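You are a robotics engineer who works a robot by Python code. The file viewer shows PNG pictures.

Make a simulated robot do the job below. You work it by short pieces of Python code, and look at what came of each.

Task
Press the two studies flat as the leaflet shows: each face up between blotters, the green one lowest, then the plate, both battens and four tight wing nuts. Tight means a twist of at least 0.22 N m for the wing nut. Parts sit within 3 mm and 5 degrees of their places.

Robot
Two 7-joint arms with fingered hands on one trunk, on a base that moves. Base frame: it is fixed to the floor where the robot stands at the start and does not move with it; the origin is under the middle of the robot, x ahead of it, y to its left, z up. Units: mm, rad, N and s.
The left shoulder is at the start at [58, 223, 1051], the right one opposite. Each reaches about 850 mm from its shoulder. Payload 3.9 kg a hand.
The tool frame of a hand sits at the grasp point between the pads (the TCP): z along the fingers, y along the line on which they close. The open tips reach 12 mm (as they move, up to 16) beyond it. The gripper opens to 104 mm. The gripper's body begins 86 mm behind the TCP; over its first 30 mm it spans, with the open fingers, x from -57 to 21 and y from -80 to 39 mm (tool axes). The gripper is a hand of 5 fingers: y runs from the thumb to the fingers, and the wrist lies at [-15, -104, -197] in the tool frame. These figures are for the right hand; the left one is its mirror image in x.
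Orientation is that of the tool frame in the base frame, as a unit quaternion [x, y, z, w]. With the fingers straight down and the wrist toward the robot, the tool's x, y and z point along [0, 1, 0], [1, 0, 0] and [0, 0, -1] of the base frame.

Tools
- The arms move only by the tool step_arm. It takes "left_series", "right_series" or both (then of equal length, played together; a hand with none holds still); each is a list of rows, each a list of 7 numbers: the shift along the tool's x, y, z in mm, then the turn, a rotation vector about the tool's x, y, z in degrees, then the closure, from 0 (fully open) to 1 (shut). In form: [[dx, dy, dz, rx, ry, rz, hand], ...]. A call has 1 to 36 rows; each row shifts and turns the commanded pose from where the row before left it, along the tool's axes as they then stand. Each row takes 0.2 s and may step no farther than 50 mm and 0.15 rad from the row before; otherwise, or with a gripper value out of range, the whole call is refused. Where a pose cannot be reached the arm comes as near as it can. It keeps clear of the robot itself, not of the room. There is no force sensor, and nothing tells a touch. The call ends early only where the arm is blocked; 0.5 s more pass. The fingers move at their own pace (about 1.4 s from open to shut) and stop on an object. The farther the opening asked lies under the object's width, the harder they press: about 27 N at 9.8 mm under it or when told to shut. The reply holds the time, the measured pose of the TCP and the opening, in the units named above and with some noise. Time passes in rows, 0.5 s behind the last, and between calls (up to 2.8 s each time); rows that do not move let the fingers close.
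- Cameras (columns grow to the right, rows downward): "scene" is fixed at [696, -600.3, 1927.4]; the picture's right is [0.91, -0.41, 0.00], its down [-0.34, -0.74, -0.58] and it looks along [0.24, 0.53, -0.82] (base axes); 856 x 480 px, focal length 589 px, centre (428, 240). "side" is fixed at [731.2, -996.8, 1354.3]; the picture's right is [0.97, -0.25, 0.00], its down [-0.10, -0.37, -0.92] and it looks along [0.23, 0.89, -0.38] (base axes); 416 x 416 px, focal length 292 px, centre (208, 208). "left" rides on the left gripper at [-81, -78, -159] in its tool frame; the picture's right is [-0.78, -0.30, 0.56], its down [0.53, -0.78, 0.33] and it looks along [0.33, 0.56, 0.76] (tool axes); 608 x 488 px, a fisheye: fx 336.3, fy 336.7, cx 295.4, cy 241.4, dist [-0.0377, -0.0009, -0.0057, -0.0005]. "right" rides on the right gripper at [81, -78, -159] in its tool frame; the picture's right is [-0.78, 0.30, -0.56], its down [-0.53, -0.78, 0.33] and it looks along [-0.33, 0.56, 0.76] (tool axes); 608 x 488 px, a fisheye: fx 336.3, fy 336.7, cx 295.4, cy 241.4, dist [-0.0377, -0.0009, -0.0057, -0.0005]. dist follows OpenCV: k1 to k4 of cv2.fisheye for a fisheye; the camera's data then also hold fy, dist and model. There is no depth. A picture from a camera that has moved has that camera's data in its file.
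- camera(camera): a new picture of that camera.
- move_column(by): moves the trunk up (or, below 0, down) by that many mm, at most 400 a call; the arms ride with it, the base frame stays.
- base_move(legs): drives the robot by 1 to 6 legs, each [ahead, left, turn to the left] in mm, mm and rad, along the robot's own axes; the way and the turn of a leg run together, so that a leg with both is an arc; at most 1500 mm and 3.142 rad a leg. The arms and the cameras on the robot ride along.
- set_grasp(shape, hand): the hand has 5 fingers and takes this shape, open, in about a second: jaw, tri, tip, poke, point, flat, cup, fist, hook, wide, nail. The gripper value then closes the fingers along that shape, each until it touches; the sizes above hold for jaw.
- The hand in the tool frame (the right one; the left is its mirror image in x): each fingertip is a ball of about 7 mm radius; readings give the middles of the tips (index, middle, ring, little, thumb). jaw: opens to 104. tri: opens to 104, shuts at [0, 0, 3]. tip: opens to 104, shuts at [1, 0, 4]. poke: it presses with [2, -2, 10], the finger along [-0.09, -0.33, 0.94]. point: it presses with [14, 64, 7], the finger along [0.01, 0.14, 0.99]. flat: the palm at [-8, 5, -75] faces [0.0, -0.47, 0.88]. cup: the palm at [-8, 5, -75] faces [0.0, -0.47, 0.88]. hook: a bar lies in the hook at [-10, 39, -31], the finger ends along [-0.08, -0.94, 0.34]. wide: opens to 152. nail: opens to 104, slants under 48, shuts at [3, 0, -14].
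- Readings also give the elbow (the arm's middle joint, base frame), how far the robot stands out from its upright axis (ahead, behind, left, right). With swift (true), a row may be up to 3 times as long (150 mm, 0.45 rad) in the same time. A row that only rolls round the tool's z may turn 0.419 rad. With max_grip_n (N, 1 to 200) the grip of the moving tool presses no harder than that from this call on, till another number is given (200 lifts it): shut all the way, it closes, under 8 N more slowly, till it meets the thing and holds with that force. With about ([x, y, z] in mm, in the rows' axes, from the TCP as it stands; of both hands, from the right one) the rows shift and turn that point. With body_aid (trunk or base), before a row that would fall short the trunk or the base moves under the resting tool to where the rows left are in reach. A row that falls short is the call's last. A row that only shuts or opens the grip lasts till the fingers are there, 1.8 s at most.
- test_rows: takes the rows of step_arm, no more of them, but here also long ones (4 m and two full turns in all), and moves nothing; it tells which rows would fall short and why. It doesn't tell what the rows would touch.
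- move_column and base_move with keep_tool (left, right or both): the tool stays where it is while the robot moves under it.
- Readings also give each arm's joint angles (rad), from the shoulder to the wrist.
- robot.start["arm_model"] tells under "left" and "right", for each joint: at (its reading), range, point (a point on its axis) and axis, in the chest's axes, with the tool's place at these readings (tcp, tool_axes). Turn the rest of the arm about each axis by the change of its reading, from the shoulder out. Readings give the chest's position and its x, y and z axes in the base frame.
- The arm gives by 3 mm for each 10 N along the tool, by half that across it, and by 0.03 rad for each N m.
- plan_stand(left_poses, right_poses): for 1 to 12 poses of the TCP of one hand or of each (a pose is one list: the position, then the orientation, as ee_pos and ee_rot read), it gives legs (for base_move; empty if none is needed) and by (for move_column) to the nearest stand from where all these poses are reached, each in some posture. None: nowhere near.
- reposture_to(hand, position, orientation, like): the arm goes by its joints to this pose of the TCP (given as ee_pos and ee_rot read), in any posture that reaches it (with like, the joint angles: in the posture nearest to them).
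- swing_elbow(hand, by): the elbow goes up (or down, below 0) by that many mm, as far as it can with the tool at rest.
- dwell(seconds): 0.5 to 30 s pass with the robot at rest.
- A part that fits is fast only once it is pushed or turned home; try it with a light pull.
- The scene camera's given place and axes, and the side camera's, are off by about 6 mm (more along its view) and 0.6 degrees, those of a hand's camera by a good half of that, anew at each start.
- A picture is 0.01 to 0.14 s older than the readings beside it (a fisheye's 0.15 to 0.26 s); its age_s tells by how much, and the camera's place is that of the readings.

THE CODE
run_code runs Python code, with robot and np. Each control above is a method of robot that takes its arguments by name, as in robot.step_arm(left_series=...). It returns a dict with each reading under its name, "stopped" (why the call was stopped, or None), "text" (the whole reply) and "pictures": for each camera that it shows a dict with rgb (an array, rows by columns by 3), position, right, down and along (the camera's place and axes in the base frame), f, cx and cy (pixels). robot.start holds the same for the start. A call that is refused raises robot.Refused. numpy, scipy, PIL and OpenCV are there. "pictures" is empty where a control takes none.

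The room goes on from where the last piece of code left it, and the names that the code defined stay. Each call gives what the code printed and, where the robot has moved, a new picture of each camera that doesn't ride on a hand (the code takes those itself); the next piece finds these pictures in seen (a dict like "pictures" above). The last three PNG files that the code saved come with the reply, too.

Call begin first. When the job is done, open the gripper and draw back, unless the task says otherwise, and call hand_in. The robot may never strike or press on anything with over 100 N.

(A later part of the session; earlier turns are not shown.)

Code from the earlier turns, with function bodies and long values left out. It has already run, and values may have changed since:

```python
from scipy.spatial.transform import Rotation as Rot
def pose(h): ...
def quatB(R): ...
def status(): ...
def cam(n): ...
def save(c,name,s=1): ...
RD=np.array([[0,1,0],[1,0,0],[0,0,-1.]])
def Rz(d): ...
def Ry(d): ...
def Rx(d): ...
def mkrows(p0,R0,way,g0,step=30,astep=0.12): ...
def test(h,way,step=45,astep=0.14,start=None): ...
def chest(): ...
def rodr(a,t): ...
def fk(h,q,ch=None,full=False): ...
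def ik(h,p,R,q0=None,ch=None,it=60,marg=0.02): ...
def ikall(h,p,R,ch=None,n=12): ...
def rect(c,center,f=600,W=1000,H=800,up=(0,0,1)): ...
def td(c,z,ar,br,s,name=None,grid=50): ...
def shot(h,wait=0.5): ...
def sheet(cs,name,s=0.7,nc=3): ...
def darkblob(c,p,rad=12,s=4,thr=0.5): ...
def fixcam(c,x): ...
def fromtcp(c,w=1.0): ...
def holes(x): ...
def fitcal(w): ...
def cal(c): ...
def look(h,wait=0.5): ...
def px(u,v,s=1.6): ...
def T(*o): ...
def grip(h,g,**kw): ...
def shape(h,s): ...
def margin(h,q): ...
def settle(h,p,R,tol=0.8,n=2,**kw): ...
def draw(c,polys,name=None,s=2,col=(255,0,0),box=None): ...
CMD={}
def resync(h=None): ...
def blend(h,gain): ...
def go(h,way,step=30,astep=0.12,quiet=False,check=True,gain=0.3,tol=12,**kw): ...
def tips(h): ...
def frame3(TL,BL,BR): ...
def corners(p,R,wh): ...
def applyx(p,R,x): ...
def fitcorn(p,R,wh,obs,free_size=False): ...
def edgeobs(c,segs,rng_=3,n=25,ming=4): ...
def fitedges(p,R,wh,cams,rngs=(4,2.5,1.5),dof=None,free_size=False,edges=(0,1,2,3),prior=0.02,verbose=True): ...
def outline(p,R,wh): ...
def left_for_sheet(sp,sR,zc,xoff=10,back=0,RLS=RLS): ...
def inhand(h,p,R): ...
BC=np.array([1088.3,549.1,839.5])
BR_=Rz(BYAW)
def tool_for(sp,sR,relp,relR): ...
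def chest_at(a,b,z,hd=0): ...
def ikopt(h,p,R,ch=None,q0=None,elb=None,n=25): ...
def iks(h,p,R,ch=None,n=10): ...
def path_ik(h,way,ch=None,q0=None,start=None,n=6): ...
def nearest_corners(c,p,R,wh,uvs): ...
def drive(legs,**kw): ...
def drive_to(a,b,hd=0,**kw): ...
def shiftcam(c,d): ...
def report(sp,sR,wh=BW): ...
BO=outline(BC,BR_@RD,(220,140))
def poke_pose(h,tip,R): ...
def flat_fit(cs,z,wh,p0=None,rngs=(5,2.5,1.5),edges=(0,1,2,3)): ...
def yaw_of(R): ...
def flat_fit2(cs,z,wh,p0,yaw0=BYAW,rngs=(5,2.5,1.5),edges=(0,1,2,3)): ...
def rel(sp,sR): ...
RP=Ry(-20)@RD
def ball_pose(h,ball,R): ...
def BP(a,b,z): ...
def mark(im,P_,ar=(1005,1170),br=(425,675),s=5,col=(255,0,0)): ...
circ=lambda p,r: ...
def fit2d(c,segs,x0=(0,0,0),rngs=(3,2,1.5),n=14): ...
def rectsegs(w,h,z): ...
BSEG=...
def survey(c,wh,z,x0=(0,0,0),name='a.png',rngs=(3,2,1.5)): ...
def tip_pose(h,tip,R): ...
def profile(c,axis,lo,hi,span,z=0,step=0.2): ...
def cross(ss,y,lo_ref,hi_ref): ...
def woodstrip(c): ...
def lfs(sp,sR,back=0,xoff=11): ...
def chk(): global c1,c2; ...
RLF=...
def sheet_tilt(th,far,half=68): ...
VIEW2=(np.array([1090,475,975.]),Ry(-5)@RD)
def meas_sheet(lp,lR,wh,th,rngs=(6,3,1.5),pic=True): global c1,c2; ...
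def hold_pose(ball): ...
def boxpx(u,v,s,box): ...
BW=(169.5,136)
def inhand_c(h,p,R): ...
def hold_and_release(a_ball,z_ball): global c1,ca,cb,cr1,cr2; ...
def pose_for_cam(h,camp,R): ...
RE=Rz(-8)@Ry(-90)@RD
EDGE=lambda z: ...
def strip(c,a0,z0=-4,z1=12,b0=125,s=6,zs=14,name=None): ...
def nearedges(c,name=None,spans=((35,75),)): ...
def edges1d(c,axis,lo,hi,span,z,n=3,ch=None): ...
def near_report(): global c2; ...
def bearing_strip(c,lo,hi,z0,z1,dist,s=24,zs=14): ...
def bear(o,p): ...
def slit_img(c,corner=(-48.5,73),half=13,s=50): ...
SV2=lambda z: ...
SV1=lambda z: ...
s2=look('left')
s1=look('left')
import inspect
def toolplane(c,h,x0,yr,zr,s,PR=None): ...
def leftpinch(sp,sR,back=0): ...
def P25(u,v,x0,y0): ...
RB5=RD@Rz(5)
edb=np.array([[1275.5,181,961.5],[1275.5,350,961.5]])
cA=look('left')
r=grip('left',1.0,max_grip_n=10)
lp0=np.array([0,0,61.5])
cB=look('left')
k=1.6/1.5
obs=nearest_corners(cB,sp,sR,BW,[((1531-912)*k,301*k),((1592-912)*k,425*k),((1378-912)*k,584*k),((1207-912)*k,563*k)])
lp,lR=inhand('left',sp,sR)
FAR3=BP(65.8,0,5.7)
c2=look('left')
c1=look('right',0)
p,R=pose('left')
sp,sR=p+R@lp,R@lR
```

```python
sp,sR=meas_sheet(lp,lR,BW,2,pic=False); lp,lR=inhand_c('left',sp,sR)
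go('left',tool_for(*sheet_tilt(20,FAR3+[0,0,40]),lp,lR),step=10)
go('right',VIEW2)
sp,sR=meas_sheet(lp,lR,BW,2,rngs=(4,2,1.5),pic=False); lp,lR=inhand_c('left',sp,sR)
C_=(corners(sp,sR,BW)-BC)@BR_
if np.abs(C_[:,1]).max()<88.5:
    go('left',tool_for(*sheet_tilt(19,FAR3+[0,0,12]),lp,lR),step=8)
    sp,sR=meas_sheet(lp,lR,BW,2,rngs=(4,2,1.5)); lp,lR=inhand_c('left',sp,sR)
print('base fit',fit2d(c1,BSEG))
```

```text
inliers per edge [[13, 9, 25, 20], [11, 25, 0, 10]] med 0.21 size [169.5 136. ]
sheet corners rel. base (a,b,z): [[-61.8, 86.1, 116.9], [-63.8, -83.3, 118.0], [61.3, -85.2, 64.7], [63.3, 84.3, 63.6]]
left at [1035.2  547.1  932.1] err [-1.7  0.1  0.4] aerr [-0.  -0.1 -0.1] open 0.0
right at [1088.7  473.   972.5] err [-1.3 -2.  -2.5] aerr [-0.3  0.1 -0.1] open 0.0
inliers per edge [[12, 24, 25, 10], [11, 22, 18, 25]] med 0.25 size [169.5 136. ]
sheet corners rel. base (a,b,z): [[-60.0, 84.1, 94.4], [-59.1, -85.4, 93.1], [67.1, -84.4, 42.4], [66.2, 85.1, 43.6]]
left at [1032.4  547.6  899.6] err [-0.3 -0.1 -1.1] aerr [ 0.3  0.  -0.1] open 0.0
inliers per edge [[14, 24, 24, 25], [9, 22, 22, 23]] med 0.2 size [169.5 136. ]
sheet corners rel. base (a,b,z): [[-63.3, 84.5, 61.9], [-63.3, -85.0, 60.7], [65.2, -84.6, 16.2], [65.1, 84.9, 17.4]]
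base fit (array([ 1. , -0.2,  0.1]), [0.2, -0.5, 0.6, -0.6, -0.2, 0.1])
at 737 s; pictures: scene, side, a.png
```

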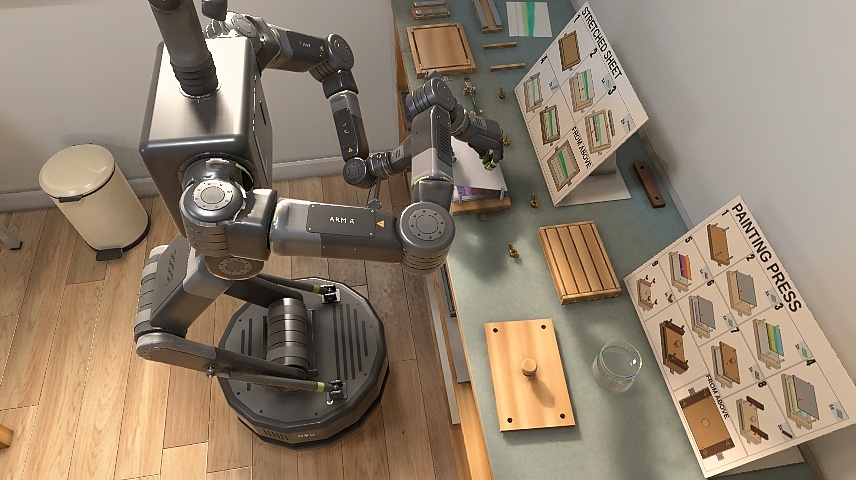

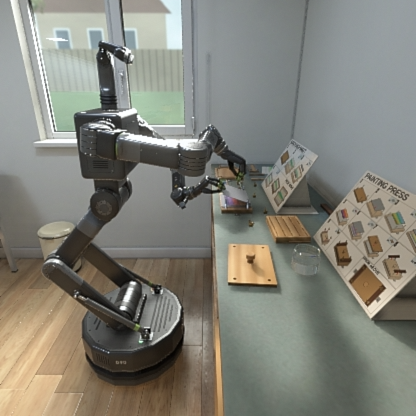

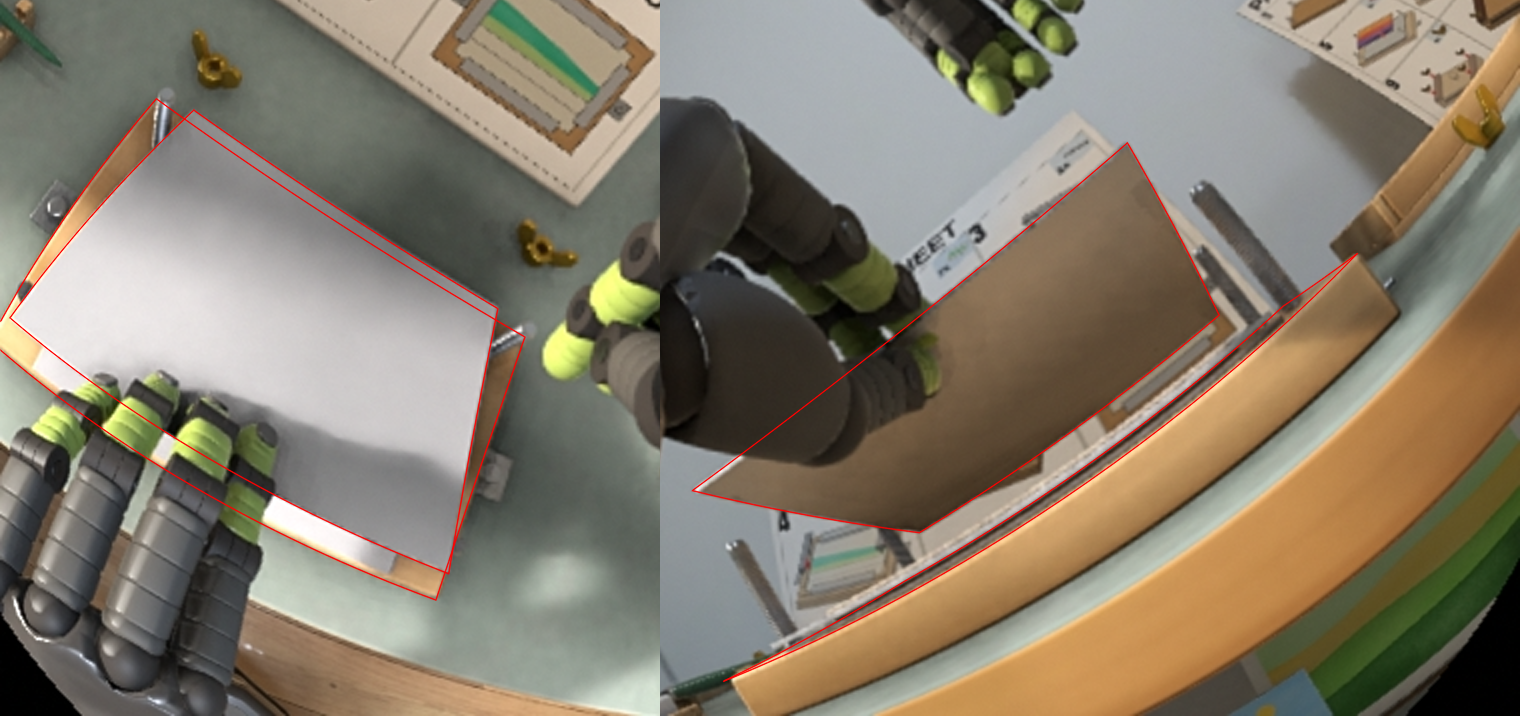

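```python
FAR3=BP(66.3,-0.1,5.7)
go('left',[tool_for(*sheet_tilt(18,FAR3+[0,0,4]),lp,lR)+(None,4)],gain=0)
sp,sR=meas_sheet(lp,lR,BW,2,rngs=(3,2,1.5),pic=False); lp2,lR2=inhand_c('left',sp,sR)
print('base fit',fit2d(c1,BSEG))
C_=(corners(sp,sR,BW)-BC)@BR_
```

```text
left at [1032.1  547.4  891.5] err [-0.6 -0.3  1. ] aerr [ 0.   0.  -0.1] open 0.0
inliers per edge [[3, 0, 25, 25], [13, 16, 25, 22]] med 0.2 size [169.5 136. ]
sheet corners rel. base (a,b,z): [[-64.7, 84.1, 52.2], [-63.7, -85.4, 52.8], [66.0, -84.8, 12.0], [65.0, 84.7, 11.5]]
base fit (array([ 0.9, -0.3, -0. ]), [0.2, -0.3, 0.9, -0.5, -0.1, 0.0])
at 739 s; pictures: scene, side
```

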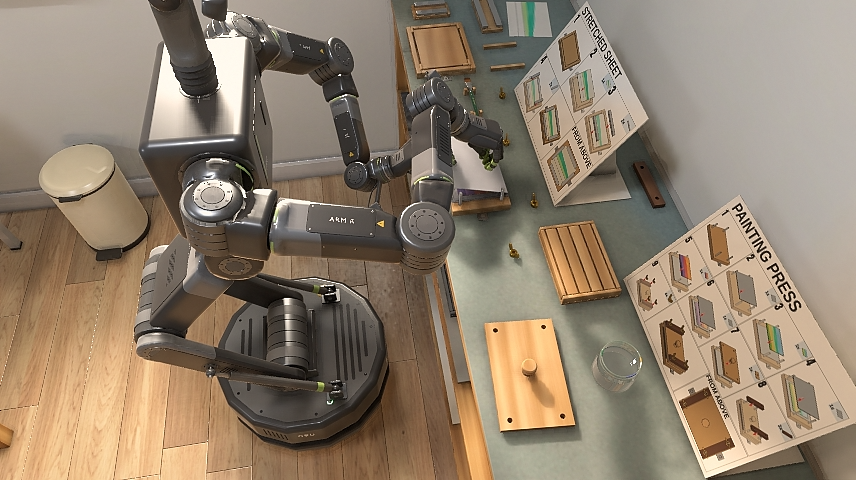

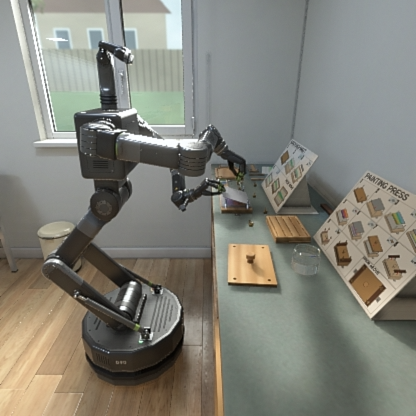

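```python
lpm=0.5*lp+0.5*lp2; lRm=Rot.from_matrix([lR,lR2]).mean().as_matrix()
pA,_=tool_for(*sheet_tilt(16,FAR3),lpm,lRm); _,RA=tool_for(*sheet_tilt(18.5,FAR3),lpm,lRm)
print(pA-CMD['left'][0])
go('left',[(pA,RA,None,7)],gain=0)
sp,sR=meas_sheet(lpm,lRm,BW,2,rngs=(5,3,1.5))
print('base fit',fit2d(c1,BSEG))
pm,Rm=pose('left'); print('left tips rel base',np.round((pm+tips('left')@Rm.T-BC)@BR_,1))
save(td(c1,BC[2]+7,(1135,1175),(425,675),7,grid=10),'b.png')
```

```text
[-0.9  0.1 -8.4]
left at [1030.8  549.1  883. ] err [-1.1  1.2  1. ] aerr [ 0.  -0.1 -0. ] open 0.0
inliers per edge [[17, 23, 25, 24], [5, 17, 0, 17]] med 0.24 size [169.5 136. ]
sheet corners rel. base (a,b,z): [[-63.5, 86.7, 42.0], [-64.0, -82.8, 45.0], [66.7, -83.9, 7.4], [67.2, 85.6, 4.4]]
base fit (array([ 0.4, -0.2,  0.2]), [0.2, -0.3, 0.4, -0.0, -0.9, 0.0])
left tips rel base [[-52.3  -7.4  47. ]
 [-53.4   9.5  48.4]
 [-55.2  26.6  47.3]
 [-66.5  42.   54.1]
 [-56.3   0.3  34.4]]
at 741 s; pictures: scene, side, a.png, b.png
```

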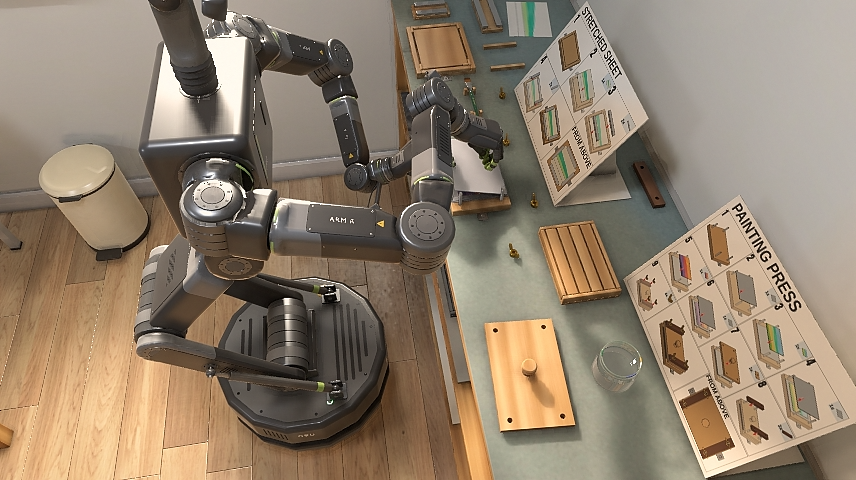

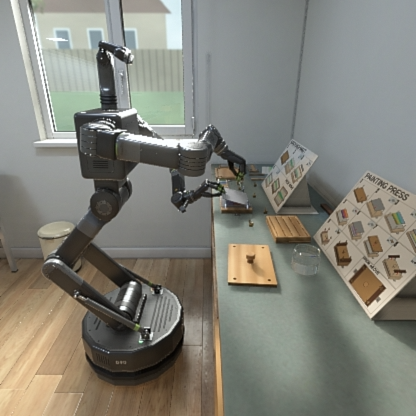

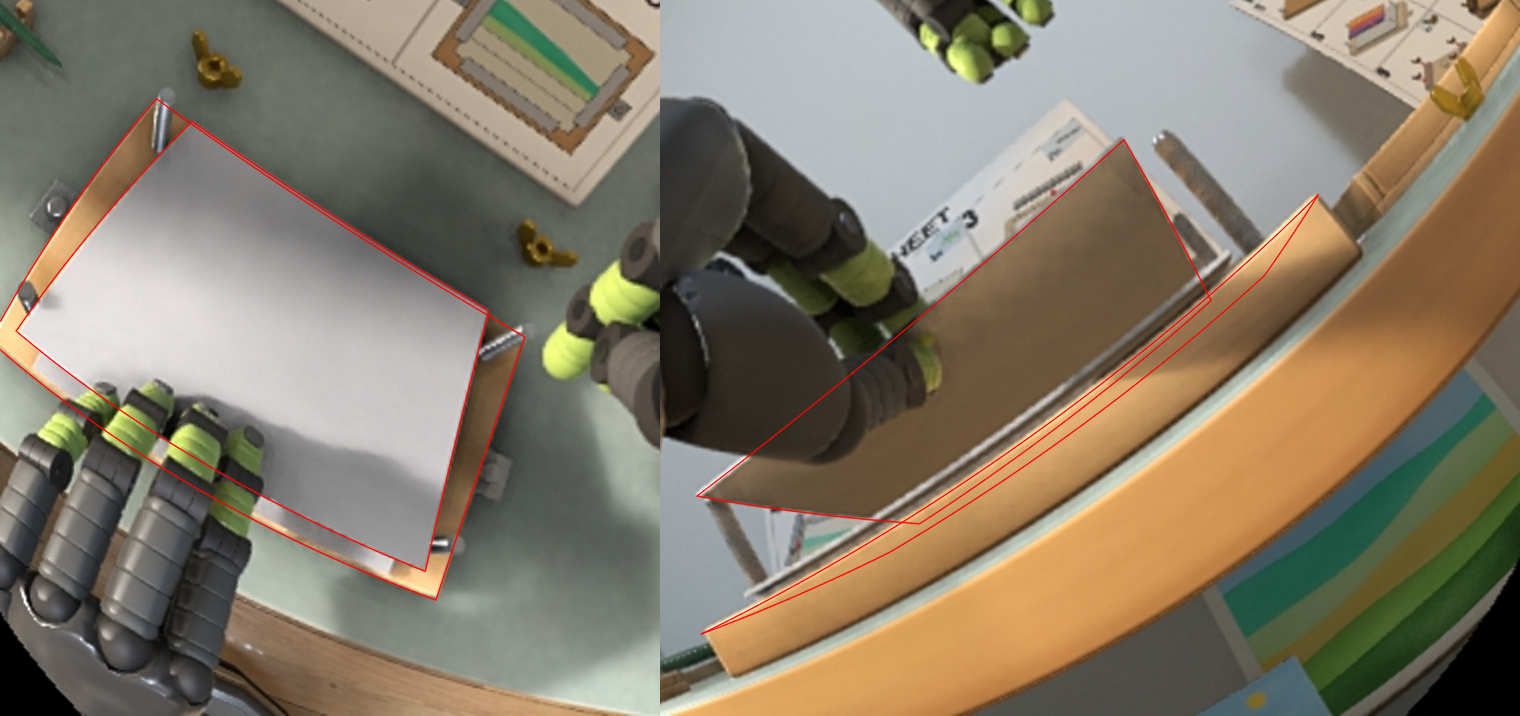

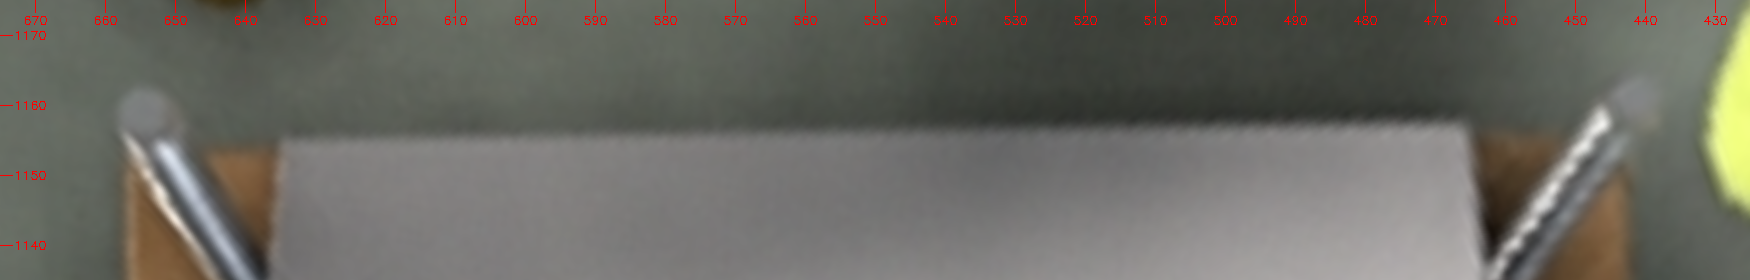

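```python
p,R=CMD['left']
go('left',[(p+[-0.5,-0.4,2],R,None,2),(p+[-1.3,-0.6,2],R,None,2),(p+[-1.3,-0.6,-0.3],R,None,3)],gain=0)
lp3,lR3=lpm,lRm
sp,sR=meas_sheet(lpm,lRm,BW,2,rngs=(5,3,1.5),pic=False)
print('base fit',fit2d(c1,BSEG))
sp_,sR_,_=fitedges(sp,sR,BW,[shiftcam(c1,sR[:,2]*2),c2],rngs=(2,1.5),edges=(0,1,3)); report(sp_,sR_,BW)
save(td(c1,BC[2]+7,(1135,1175),(425,675),7,grid=10),'b.png')
```

```text
left at [1031.1  548.7  882.1] err [0.5 1.4 0.4] aerr [ 0.  -0.1 -0. ] open 0.0
inliers per edge [[18, 24, 25, 24], [5, 17, 1, 17]] med 0.17 size [169.5 136. ]
sheet corners rel. base (a,b,z): [[-65.3, 85.5, 41.8], [-64.3, -84.0, 43.1], [66.6, -83.5, 6.1], [65.6, 86.0, 4.8]]
base fit (array([ 0.5, -0.3,  0. ]), [0.2, -0.3, 0.9, -0.0, -0.4, 0.0])
inliers per edge [[19, 24, 0, 24], [5, 17, 0, 19]] med 0.21 size [169.5 136. ]
sheet corners rel. base (a,b,z): [[-65.2, 85.5, 41.6], [-64.2, -84.0, 43.1], [66.8, -83.5, 6.3], [65.7, 86.0, 4.8]]
at 743 s; pictures: scene, side, b.png
```

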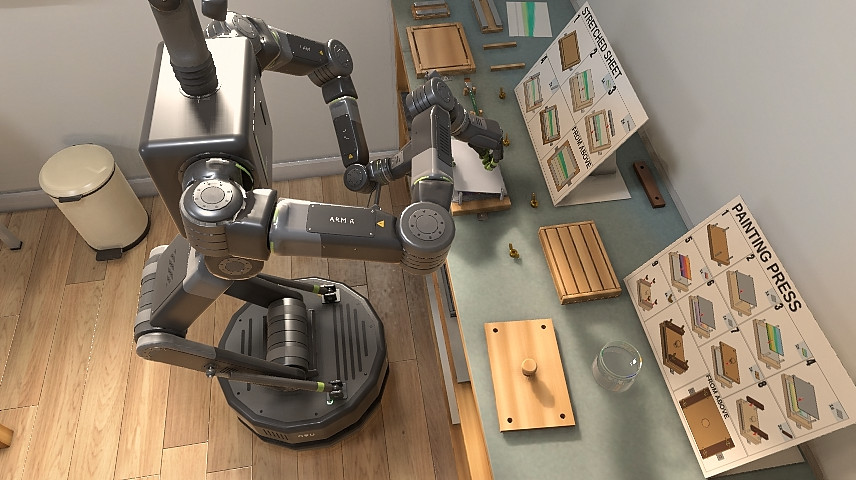

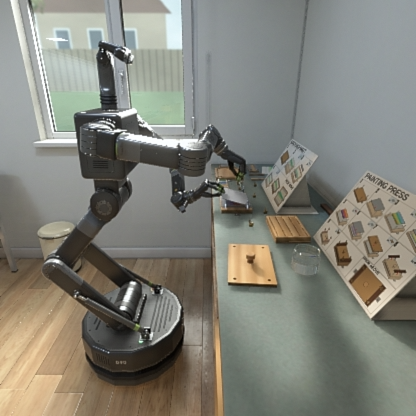

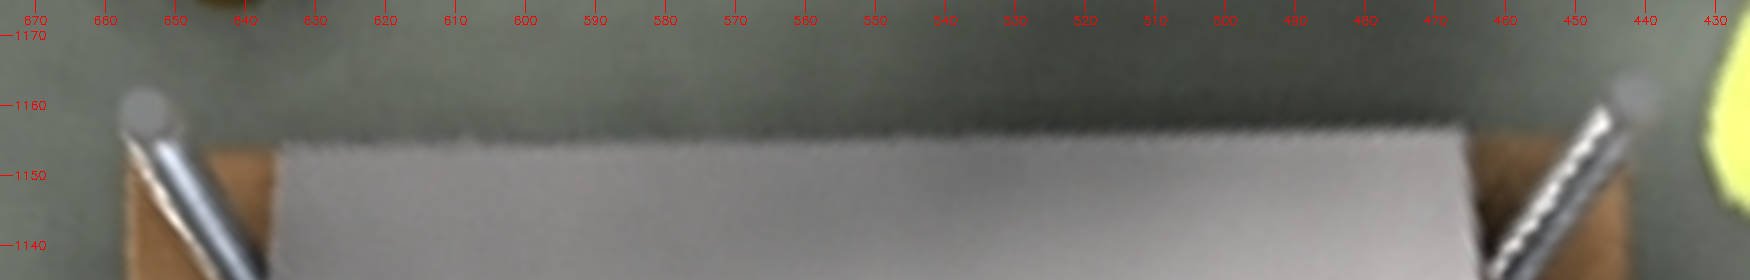

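```python
p,R=CMD['left']
go('left',[(p+[-0.5,-0.4,2],R,None,2),(p+[-1.7,-1,2],R,None,2),(p+[-1.7,-1,0],R,None,3)],gain=0)
sp,sR=meas_sheet(lpm,lRm,BW,2,rngs=(5,3,1.5),pic=False)
print('base fit',fit2d(c1,BSEG))
sp_,sR_,_=fitedges(sp,sR,BW,[shiftcam(c1,sR[:,2]*2),c2],rngs=(2,1.5),edges=(0,1,3)); report(sp_,sR_,BW)
save(td(c1,BC[2]+7,(1135,1175),(425,675),7,grid=10),'b.png')
```

```text
left at [1028.7  546.1  882.6] err [-0.2 -0.2  0.9] aerr [ 0.  -0.1  0.2] open 0.0
inliers per edge [[17, 22, 0, 24], [8, 12, 0, 17]] med 0.2 size [169.5 136. ]
sheet corners rel. base (a,b,z): [[-67.5, 84.2, 43.4], [-67.3, -85.3, 42.8], [63.3, -85.0, 4.9], [63.2, 84.5, 5.6]]
base fit (array([ 0.7, -0.2, -0. ]), [0.2, -0.2, 0.9, 0.0, -0.2, -0.0])
inliers per edge [[17, 22, 0, 24], [8, 13, 0, 18]] med 0.24 size [169.5 136. ]
sheet corners rel. base (a,b,z): [[-67.4, 84.2, 43.4], [-67.2, -85.3, 42.7], [63.4, -85.0, 4.8], [63.2, 84.5, 5.5]]
at 746 s; pictures: scene, side, b.png
```

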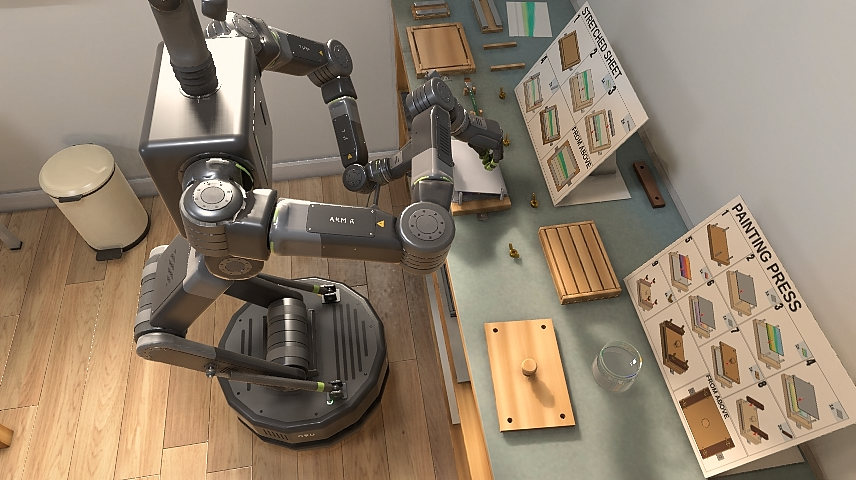

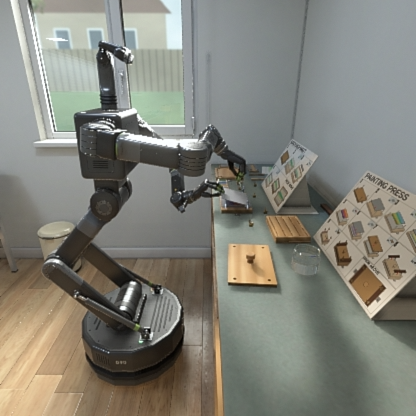

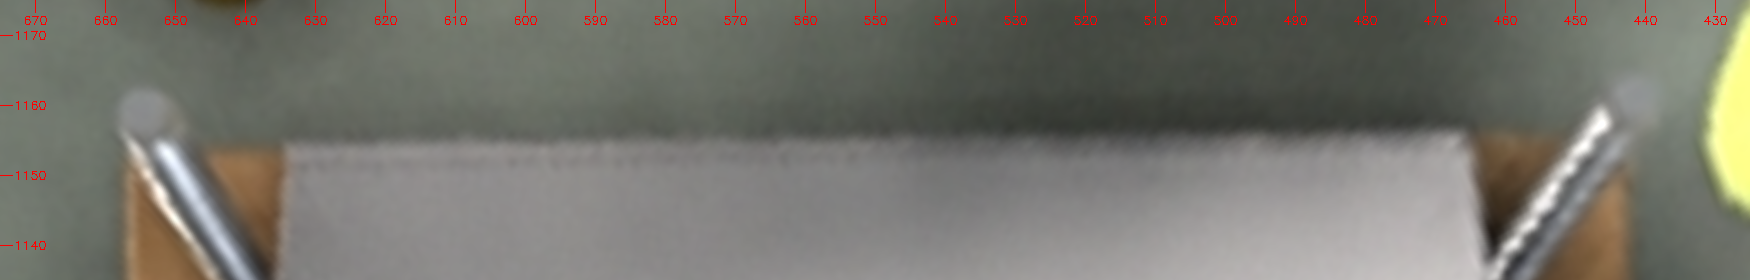

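```python
hold_and_release(57,16.7)
x=survey(c1,BW,9.3,x0=(-4,0,0))
```

```text
right at [1141.4  559.3  869.7] err [-1.8 -0.5  0.2] aerr [-0.1  0.   0.3] open 0.0
right at [1141.3  557.6  866.4] err [-1.9 -2.2 -0.1] aerr [-0.1  0.   0.3] open 0.0
right at [1144.6  560.3  860.9] err [1.4 0.5 1.4] aerr [-0.1 -0.1  0.3] open 0.0
left at [1028.7  546.9  886.4] err [-0.2  0.6  1.7] aerr [-0.1 -0.3  0.2] open 12.0
left at [968.8 547.1 890.9] err [0.  0.8 1.2] aerr [-0.1 -0.1  0.1] open 12.6
right at [1143.1  560.2  884.6] err [-0.1  0.4  0.1] aerr [-0.1  0.   0.3] open 0.0
left at [938.4 547.6 909.2] err [-0.5  1.3 -0.5] aerr [0.  0.1 0.2] open 12.6
right at [1108.1  467.7  975.2] err [ 0.1 -0.3  0.2] aerr [ 0.2 -0.1 -0. ] open 0.0
base [0.64, -0.39, 0.12] [-0.1, 0.0, 0.5, -0.3, -1.0, 0.4]
sheet [-5.08, -0.74, -0.28] [-0.4, -0.3, -0.8, -0.3]
=> offset a,b,yaw [-5.7 -0.3 -0.4]
at 763 s; pictures: scene, side, c.png, a.png
```

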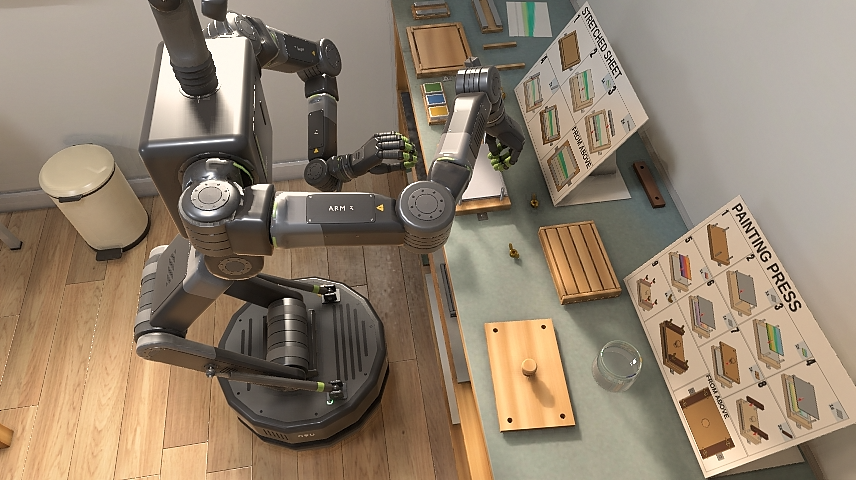

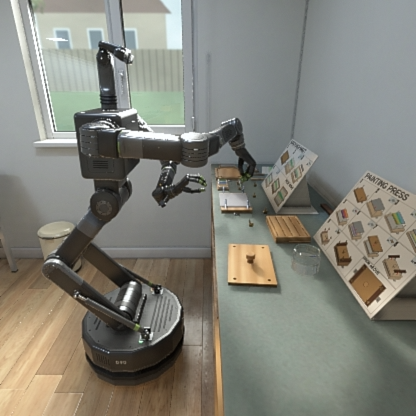

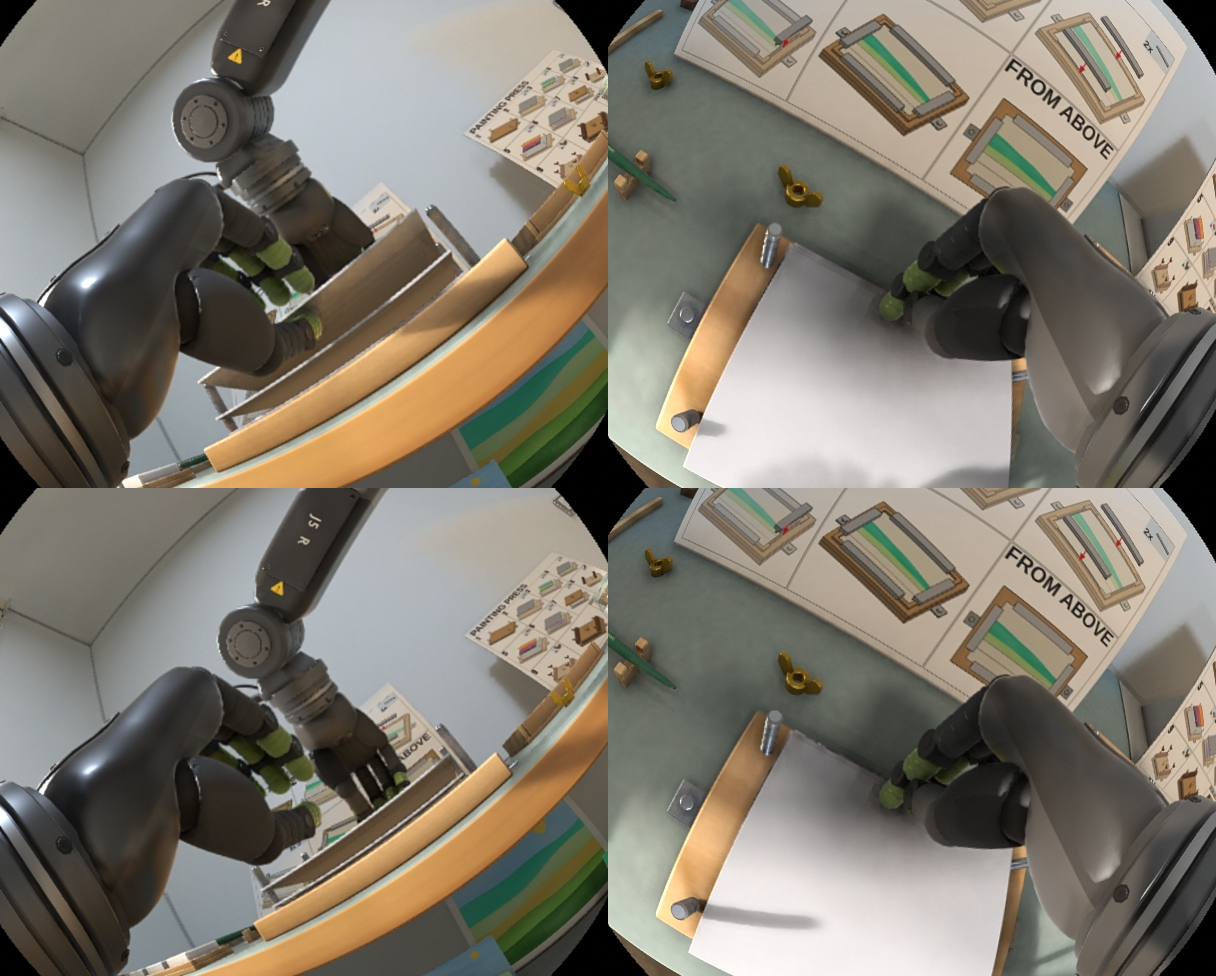

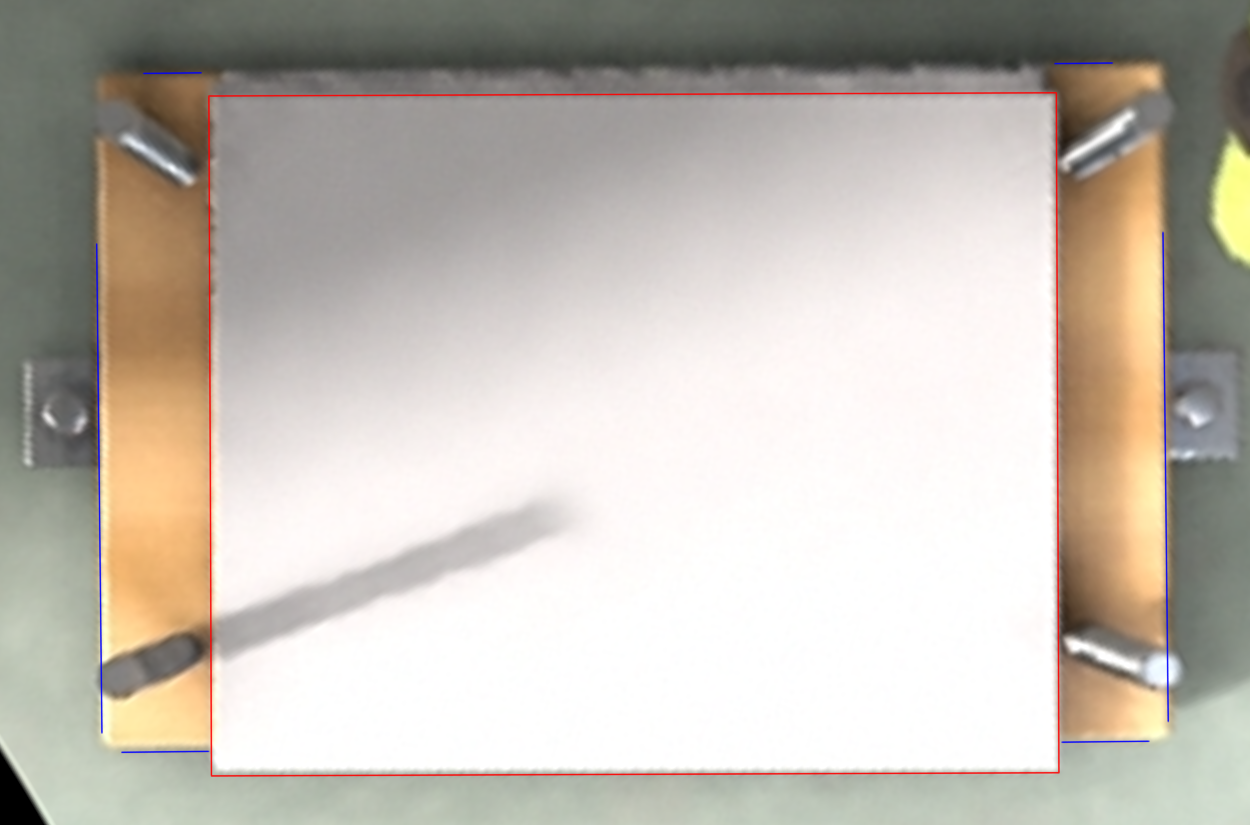

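```python
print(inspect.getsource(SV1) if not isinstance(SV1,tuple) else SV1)
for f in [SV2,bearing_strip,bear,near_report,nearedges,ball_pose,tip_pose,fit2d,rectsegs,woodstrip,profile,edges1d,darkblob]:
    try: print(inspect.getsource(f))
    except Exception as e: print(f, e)
print(EDGE, np.round(RE,2))
print(SV1(846),SV2(846),CMD['left'])
```

```text
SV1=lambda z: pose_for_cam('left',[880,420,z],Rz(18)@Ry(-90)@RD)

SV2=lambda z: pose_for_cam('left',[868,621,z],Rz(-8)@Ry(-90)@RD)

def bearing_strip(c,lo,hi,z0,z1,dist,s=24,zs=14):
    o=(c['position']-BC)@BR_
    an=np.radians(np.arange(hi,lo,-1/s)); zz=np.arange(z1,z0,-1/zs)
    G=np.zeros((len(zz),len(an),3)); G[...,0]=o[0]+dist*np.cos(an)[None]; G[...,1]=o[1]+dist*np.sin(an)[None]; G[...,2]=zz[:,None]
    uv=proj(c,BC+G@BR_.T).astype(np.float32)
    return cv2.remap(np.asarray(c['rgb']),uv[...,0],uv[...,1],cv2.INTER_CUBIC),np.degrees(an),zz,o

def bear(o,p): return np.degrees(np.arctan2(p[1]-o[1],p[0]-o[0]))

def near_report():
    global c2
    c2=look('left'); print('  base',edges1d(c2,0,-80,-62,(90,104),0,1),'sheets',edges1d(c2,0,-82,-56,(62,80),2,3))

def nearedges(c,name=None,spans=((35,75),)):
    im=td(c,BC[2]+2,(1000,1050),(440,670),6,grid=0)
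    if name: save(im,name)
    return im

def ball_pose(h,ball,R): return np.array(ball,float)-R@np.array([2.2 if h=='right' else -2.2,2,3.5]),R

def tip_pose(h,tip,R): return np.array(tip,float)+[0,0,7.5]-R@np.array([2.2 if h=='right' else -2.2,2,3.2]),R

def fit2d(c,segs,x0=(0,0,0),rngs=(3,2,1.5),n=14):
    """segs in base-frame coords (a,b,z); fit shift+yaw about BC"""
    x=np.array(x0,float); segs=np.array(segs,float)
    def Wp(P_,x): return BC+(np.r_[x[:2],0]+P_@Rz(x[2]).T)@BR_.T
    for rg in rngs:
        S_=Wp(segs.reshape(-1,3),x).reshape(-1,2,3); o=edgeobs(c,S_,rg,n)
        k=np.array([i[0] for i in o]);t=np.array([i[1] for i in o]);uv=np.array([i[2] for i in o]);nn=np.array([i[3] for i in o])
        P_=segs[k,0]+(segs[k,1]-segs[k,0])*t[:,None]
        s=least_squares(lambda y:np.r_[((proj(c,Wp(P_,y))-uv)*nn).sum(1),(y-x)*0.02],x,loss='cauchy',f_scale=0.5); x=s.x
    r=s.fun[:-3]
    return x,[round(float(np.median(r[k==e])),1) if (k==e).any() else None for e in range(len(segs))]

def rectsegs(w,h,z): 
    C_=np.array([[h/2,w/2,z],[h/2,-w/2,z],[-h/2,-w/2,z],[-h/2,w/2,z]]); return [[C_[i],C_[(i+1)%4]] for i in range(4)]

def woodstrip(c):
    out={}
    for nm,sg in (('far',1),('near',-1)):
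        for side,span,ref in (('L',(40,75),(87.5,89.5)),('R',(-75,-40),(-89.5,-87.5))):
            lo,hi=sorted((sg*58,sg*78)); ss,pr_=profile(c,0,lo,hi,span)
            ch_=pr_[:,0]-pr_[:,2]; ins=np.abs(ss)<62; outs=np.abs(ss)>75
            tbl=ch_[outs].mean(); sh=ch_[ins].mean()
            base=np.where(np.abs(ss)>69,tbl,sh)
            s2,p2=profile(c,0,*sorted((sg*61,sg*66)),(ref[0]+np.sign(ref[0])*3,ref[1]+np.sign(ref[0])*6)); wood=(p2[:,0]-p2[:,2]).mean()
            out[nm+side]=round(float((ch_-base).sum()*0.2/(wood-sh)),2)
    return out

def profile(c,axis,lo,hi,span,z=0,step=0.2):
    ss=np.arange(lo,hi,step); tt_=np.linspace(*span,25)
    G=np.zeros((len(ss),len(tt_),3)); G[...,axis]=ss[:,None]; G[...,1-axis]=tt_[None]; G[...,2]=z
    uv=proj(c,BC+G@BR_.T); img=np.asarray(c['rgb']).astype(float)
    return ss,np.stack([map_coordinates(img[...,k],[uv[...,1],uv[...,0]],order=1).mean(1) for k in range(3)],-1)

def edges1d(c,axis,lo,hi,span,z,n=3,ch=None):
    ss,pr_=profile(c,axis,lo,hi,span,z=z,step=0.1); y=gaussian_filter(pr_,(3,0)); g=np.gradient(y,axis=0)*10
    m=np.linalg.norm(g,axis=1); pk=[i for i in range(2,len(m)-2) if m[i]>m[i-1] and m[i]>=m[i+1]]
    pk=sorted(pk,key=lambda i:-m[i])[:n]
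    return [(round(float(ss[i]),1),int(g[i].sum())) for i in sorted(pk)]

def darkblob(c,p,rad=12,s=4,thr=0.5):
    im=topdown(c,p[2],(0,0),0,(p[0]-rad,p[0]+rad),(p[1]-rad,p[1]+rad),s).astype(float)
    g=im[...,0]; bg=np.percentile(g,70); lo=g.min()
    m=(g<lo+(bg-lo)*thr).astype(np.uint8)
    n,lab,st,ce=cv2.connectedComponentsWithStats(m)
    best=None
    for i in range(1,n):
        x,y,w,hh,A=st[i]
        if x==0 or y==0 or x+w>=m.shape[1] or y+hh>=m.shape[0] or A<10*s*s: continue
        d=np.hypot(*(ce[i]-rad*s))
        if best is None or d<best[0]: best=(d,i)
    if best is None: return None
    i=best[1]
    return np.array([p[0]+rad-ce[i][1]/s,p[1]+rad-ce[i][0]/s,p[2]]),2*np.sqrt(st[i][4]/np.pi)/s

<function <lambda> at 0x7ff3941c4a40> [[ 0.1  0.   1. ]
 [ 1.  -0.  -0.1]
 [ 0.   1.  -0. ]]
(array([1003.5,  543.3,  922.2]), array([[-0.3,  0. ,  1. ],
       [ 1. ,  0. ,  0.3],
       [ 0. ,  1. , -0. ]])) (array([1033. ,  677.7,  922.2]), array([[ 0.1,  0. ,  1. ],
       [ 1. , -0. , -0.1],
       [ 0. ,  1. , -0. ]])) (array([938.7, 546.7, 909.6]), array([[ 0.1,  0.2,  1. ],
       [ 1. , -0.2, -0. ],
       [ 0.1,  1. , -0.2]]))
at 763 s; pictures: none, as the robot has not moved
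```

```python
def slits(z=844.5,name='b.png',order=(1,2)):
    global s1,s2
    for k in order:
        if k==1: go('left',SV1(z),quiet=True); s1=look('left',0.7)
        else: go('left',SV2(z),quiet=True); s2=look('left',0.7)
    save(np.vstack([slit_img(s2)[:,:1300],slit_img(s1)[:,:1300]]),name)
    save(np.vstack([slit_img(s2,corner=(-48.5,-73))[:,:1300],slit_img(s1,corner=(-48.5,-73))[:,:1300]]),'c.png')
p,R=CMD['left']; go('left',(p+[20,0,20],R))
slits()
```

```text
left at [961.4 547.9 928.9] err [ 2.7  1.2 -0.7] aerr [0.  0.1 0.2] open 12.6
cam [-220.8   74.4    8.5] mm per px 0.0601
cam [-210.  -127.     7.6] mm per px 0.0897
cam [-220.8   74.4    8.5] mm per px 0.0792
cam [-210.  -127.     7.6] mm per px 0.0594
at 767 s; pictures: scene, side, b.png, c.png
```

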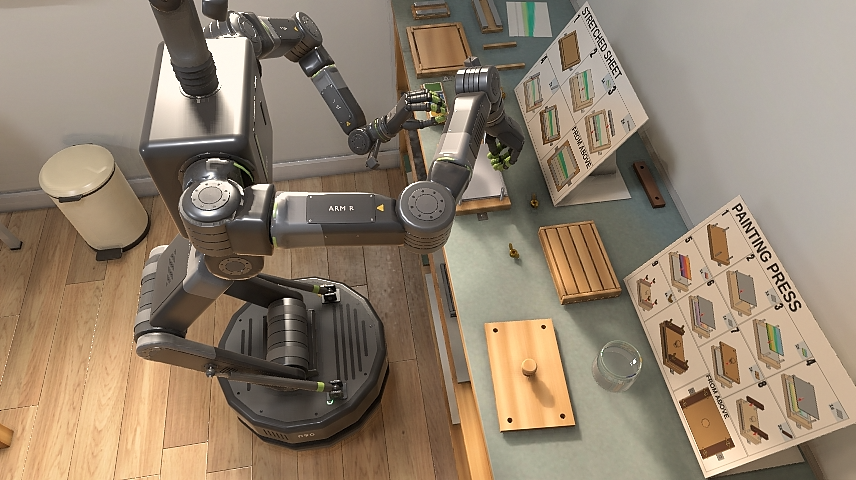

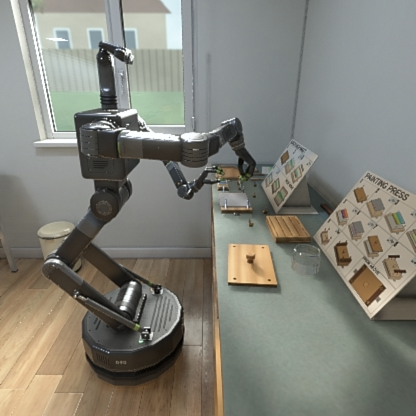

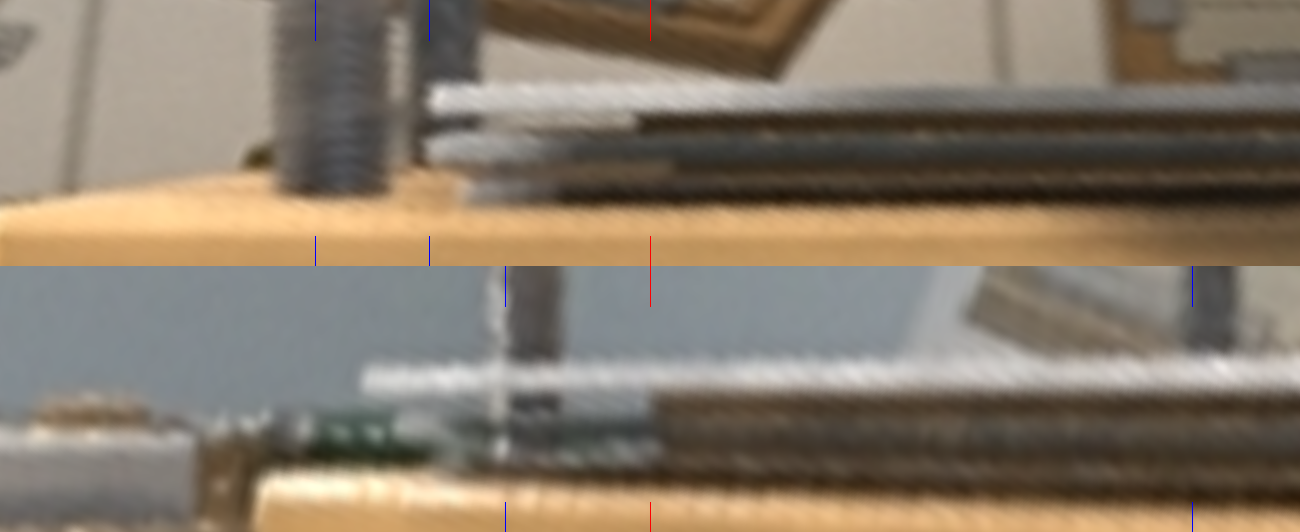

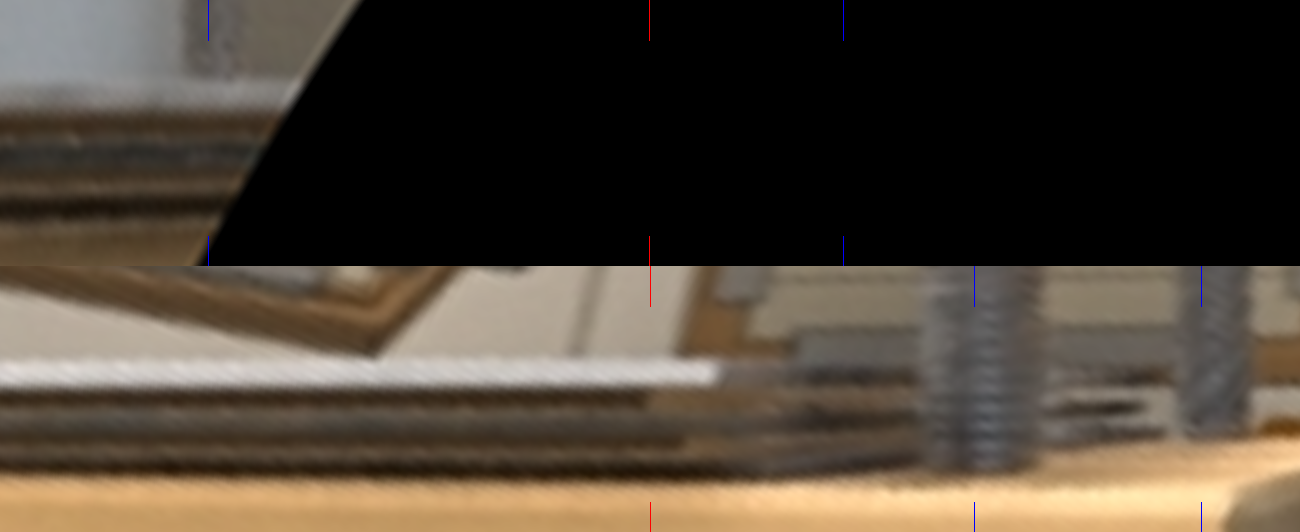

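```python
p,R=CMD['left']
go('left',[(p+[0,20,40],RE),([1040,700,1000],Ry(-45)@RD),([1090,740,1000],RD)])
go('right',[([1060,480,1000],RD)])
shape('right','poke'); grip('right',1.0)
print(tips('right'))
go('right',[ball_pose('right',BP(-92,0,60),RP),ball_pose('right',BP(-92,0,12),RP)],step=15)
def near3(name=None):
    global c2
    c2=look('left'); b_=edges1d(c2,0,-80,-62,(90,104),0,1); s_=edges1d(c2,0,-82,-58,(55,80),9.3,2); s2_=edges1d(c2,0,-82,-58,(-80,-55),9.3,2)
    f_=edges1d(c2,0,56,76,(30,80),9.3,2)
    print('  base near',b_,'top near L',s_,'R',s2_,'far',f_)
    if name: save(td(c2,BC[2]+9.3,(985,1170),(430,670),5,grid=10),name)
near3('a.png')
pm,Rm=pose('right'); print('ball',(pm+Rm@tips('right')[0]-BC)@BR_)
```

```text
left at [1090.1  738.7 1000.1] err [ 0.1 -1.3  0.1] aerr [-0.2  0.1 -0.2] open 12.6
right at [1059.6  479.7 1000.2] err [-0.4 -0.3  0.2] aerr [-0.2 -0.  -0. ] open 0.0
[[  3.2   1.6   3.6]
 [ -8.9  -4.3 -46.6]
 [-25.4  -6.8 -54.7]
 [-37.   -8.6 -61.6]
 [  6.5  -2.6 -41.2]]
right at [993.2 546.7 852.5] err [-0.   0.6 -1.6] aerr [-0.2  0.3 -0. ] open 0.0
  base near [(-69.3, 119)] top near L [(-76.7, -15), (-72.7, 175)] R [] far [(62.5, -28), (65.9, -34)]
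ball [-93.8   0.4   9.7]
at 778 s; pictures: scene, side, a.png
```

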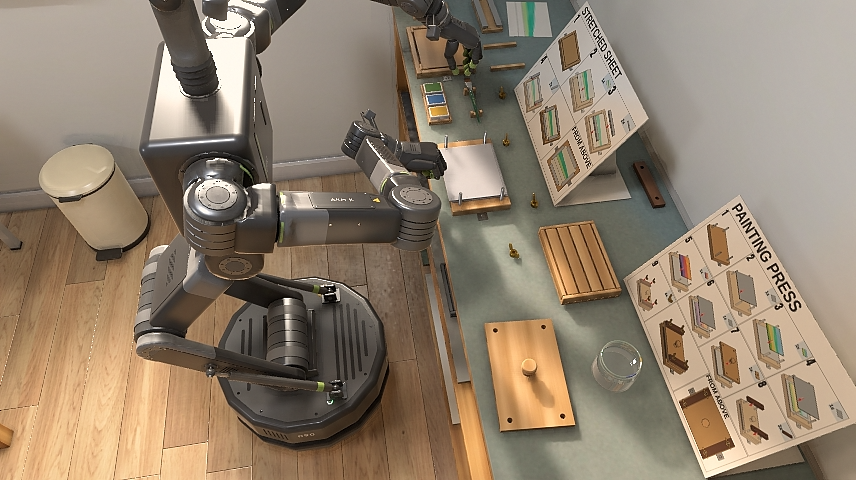

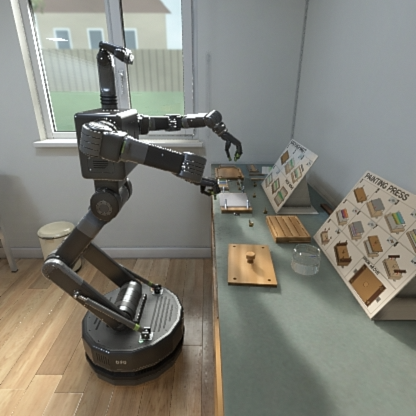

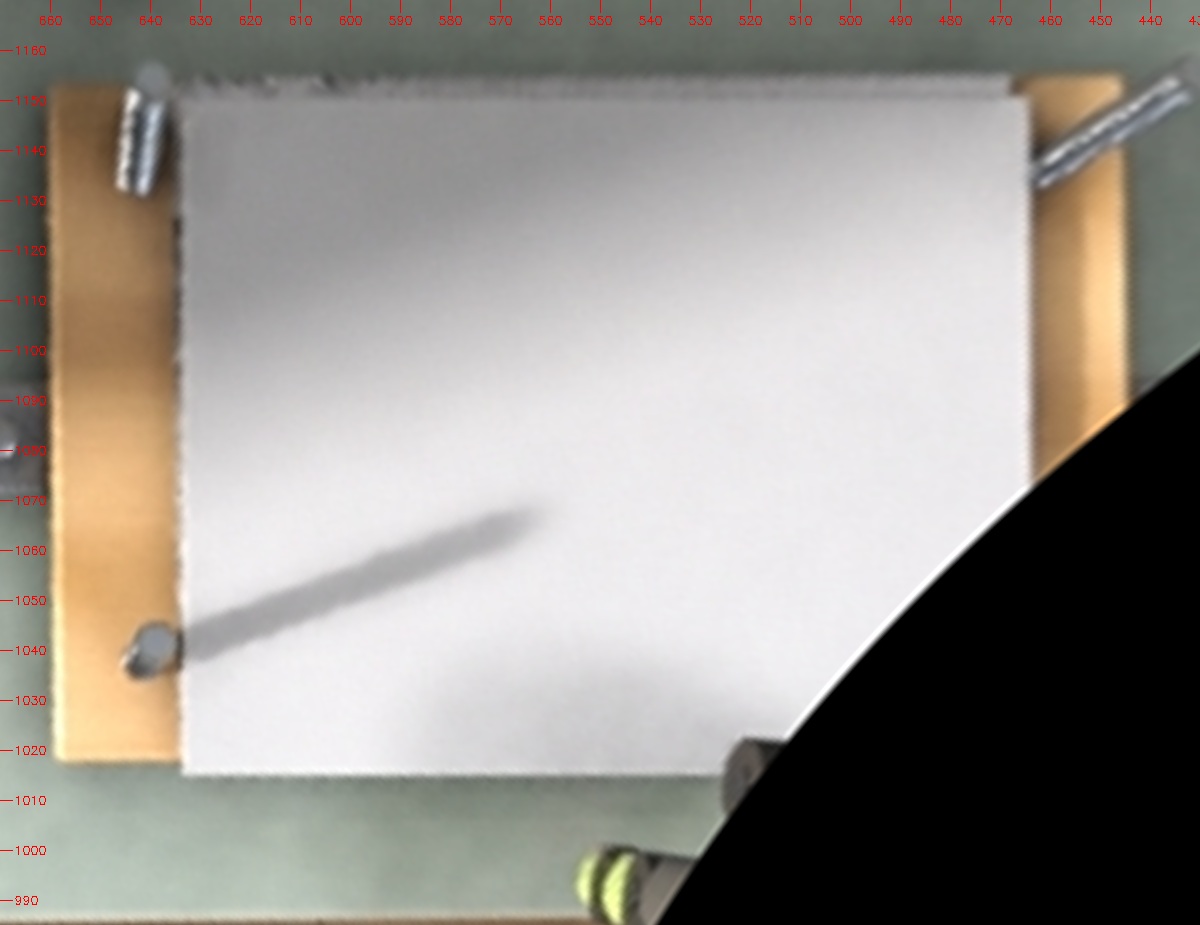

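```python
for a_ in (-82,-79,-77):
    go('right',[ball_pose('right',BP(a_,0,13),RP)+(None,4)],gain=0,quiet=True)
    pm,Rm=pose('right'); print('ball',(pm+Rm@tips('right')[0]-BC)@BR_)
    near3()
near3('a.png')
```

```text
ball [-82.3   0.7  11.6]
  base near [(-69.3, 111)] top near L [(-76.6, -14), (-72.7, 163)] R [] far [(62.4, -22), (65.7, -35)]
ball [-80.9   1.   12.9]
  base near [(-69.4, 121)] top near L [(-76.6, -16), (-72.7, 181)] R [] far [(62.4, -24), (66.0, -37)]
ball [-78.    0.1  12.7]
  base near [(-69.4, 119)] top near L [(-76.5, -15), (-72.7, 175)] R [] far [(62.4, -24), (65.7, -38)]
  base near [(-69.4, 121)] top near L [(-76.6, -15), (-72.7, 184)] R [] far [(62.4, -26), (65.8, -41)]
at 783 s; pictures: scene, side, a.png
```

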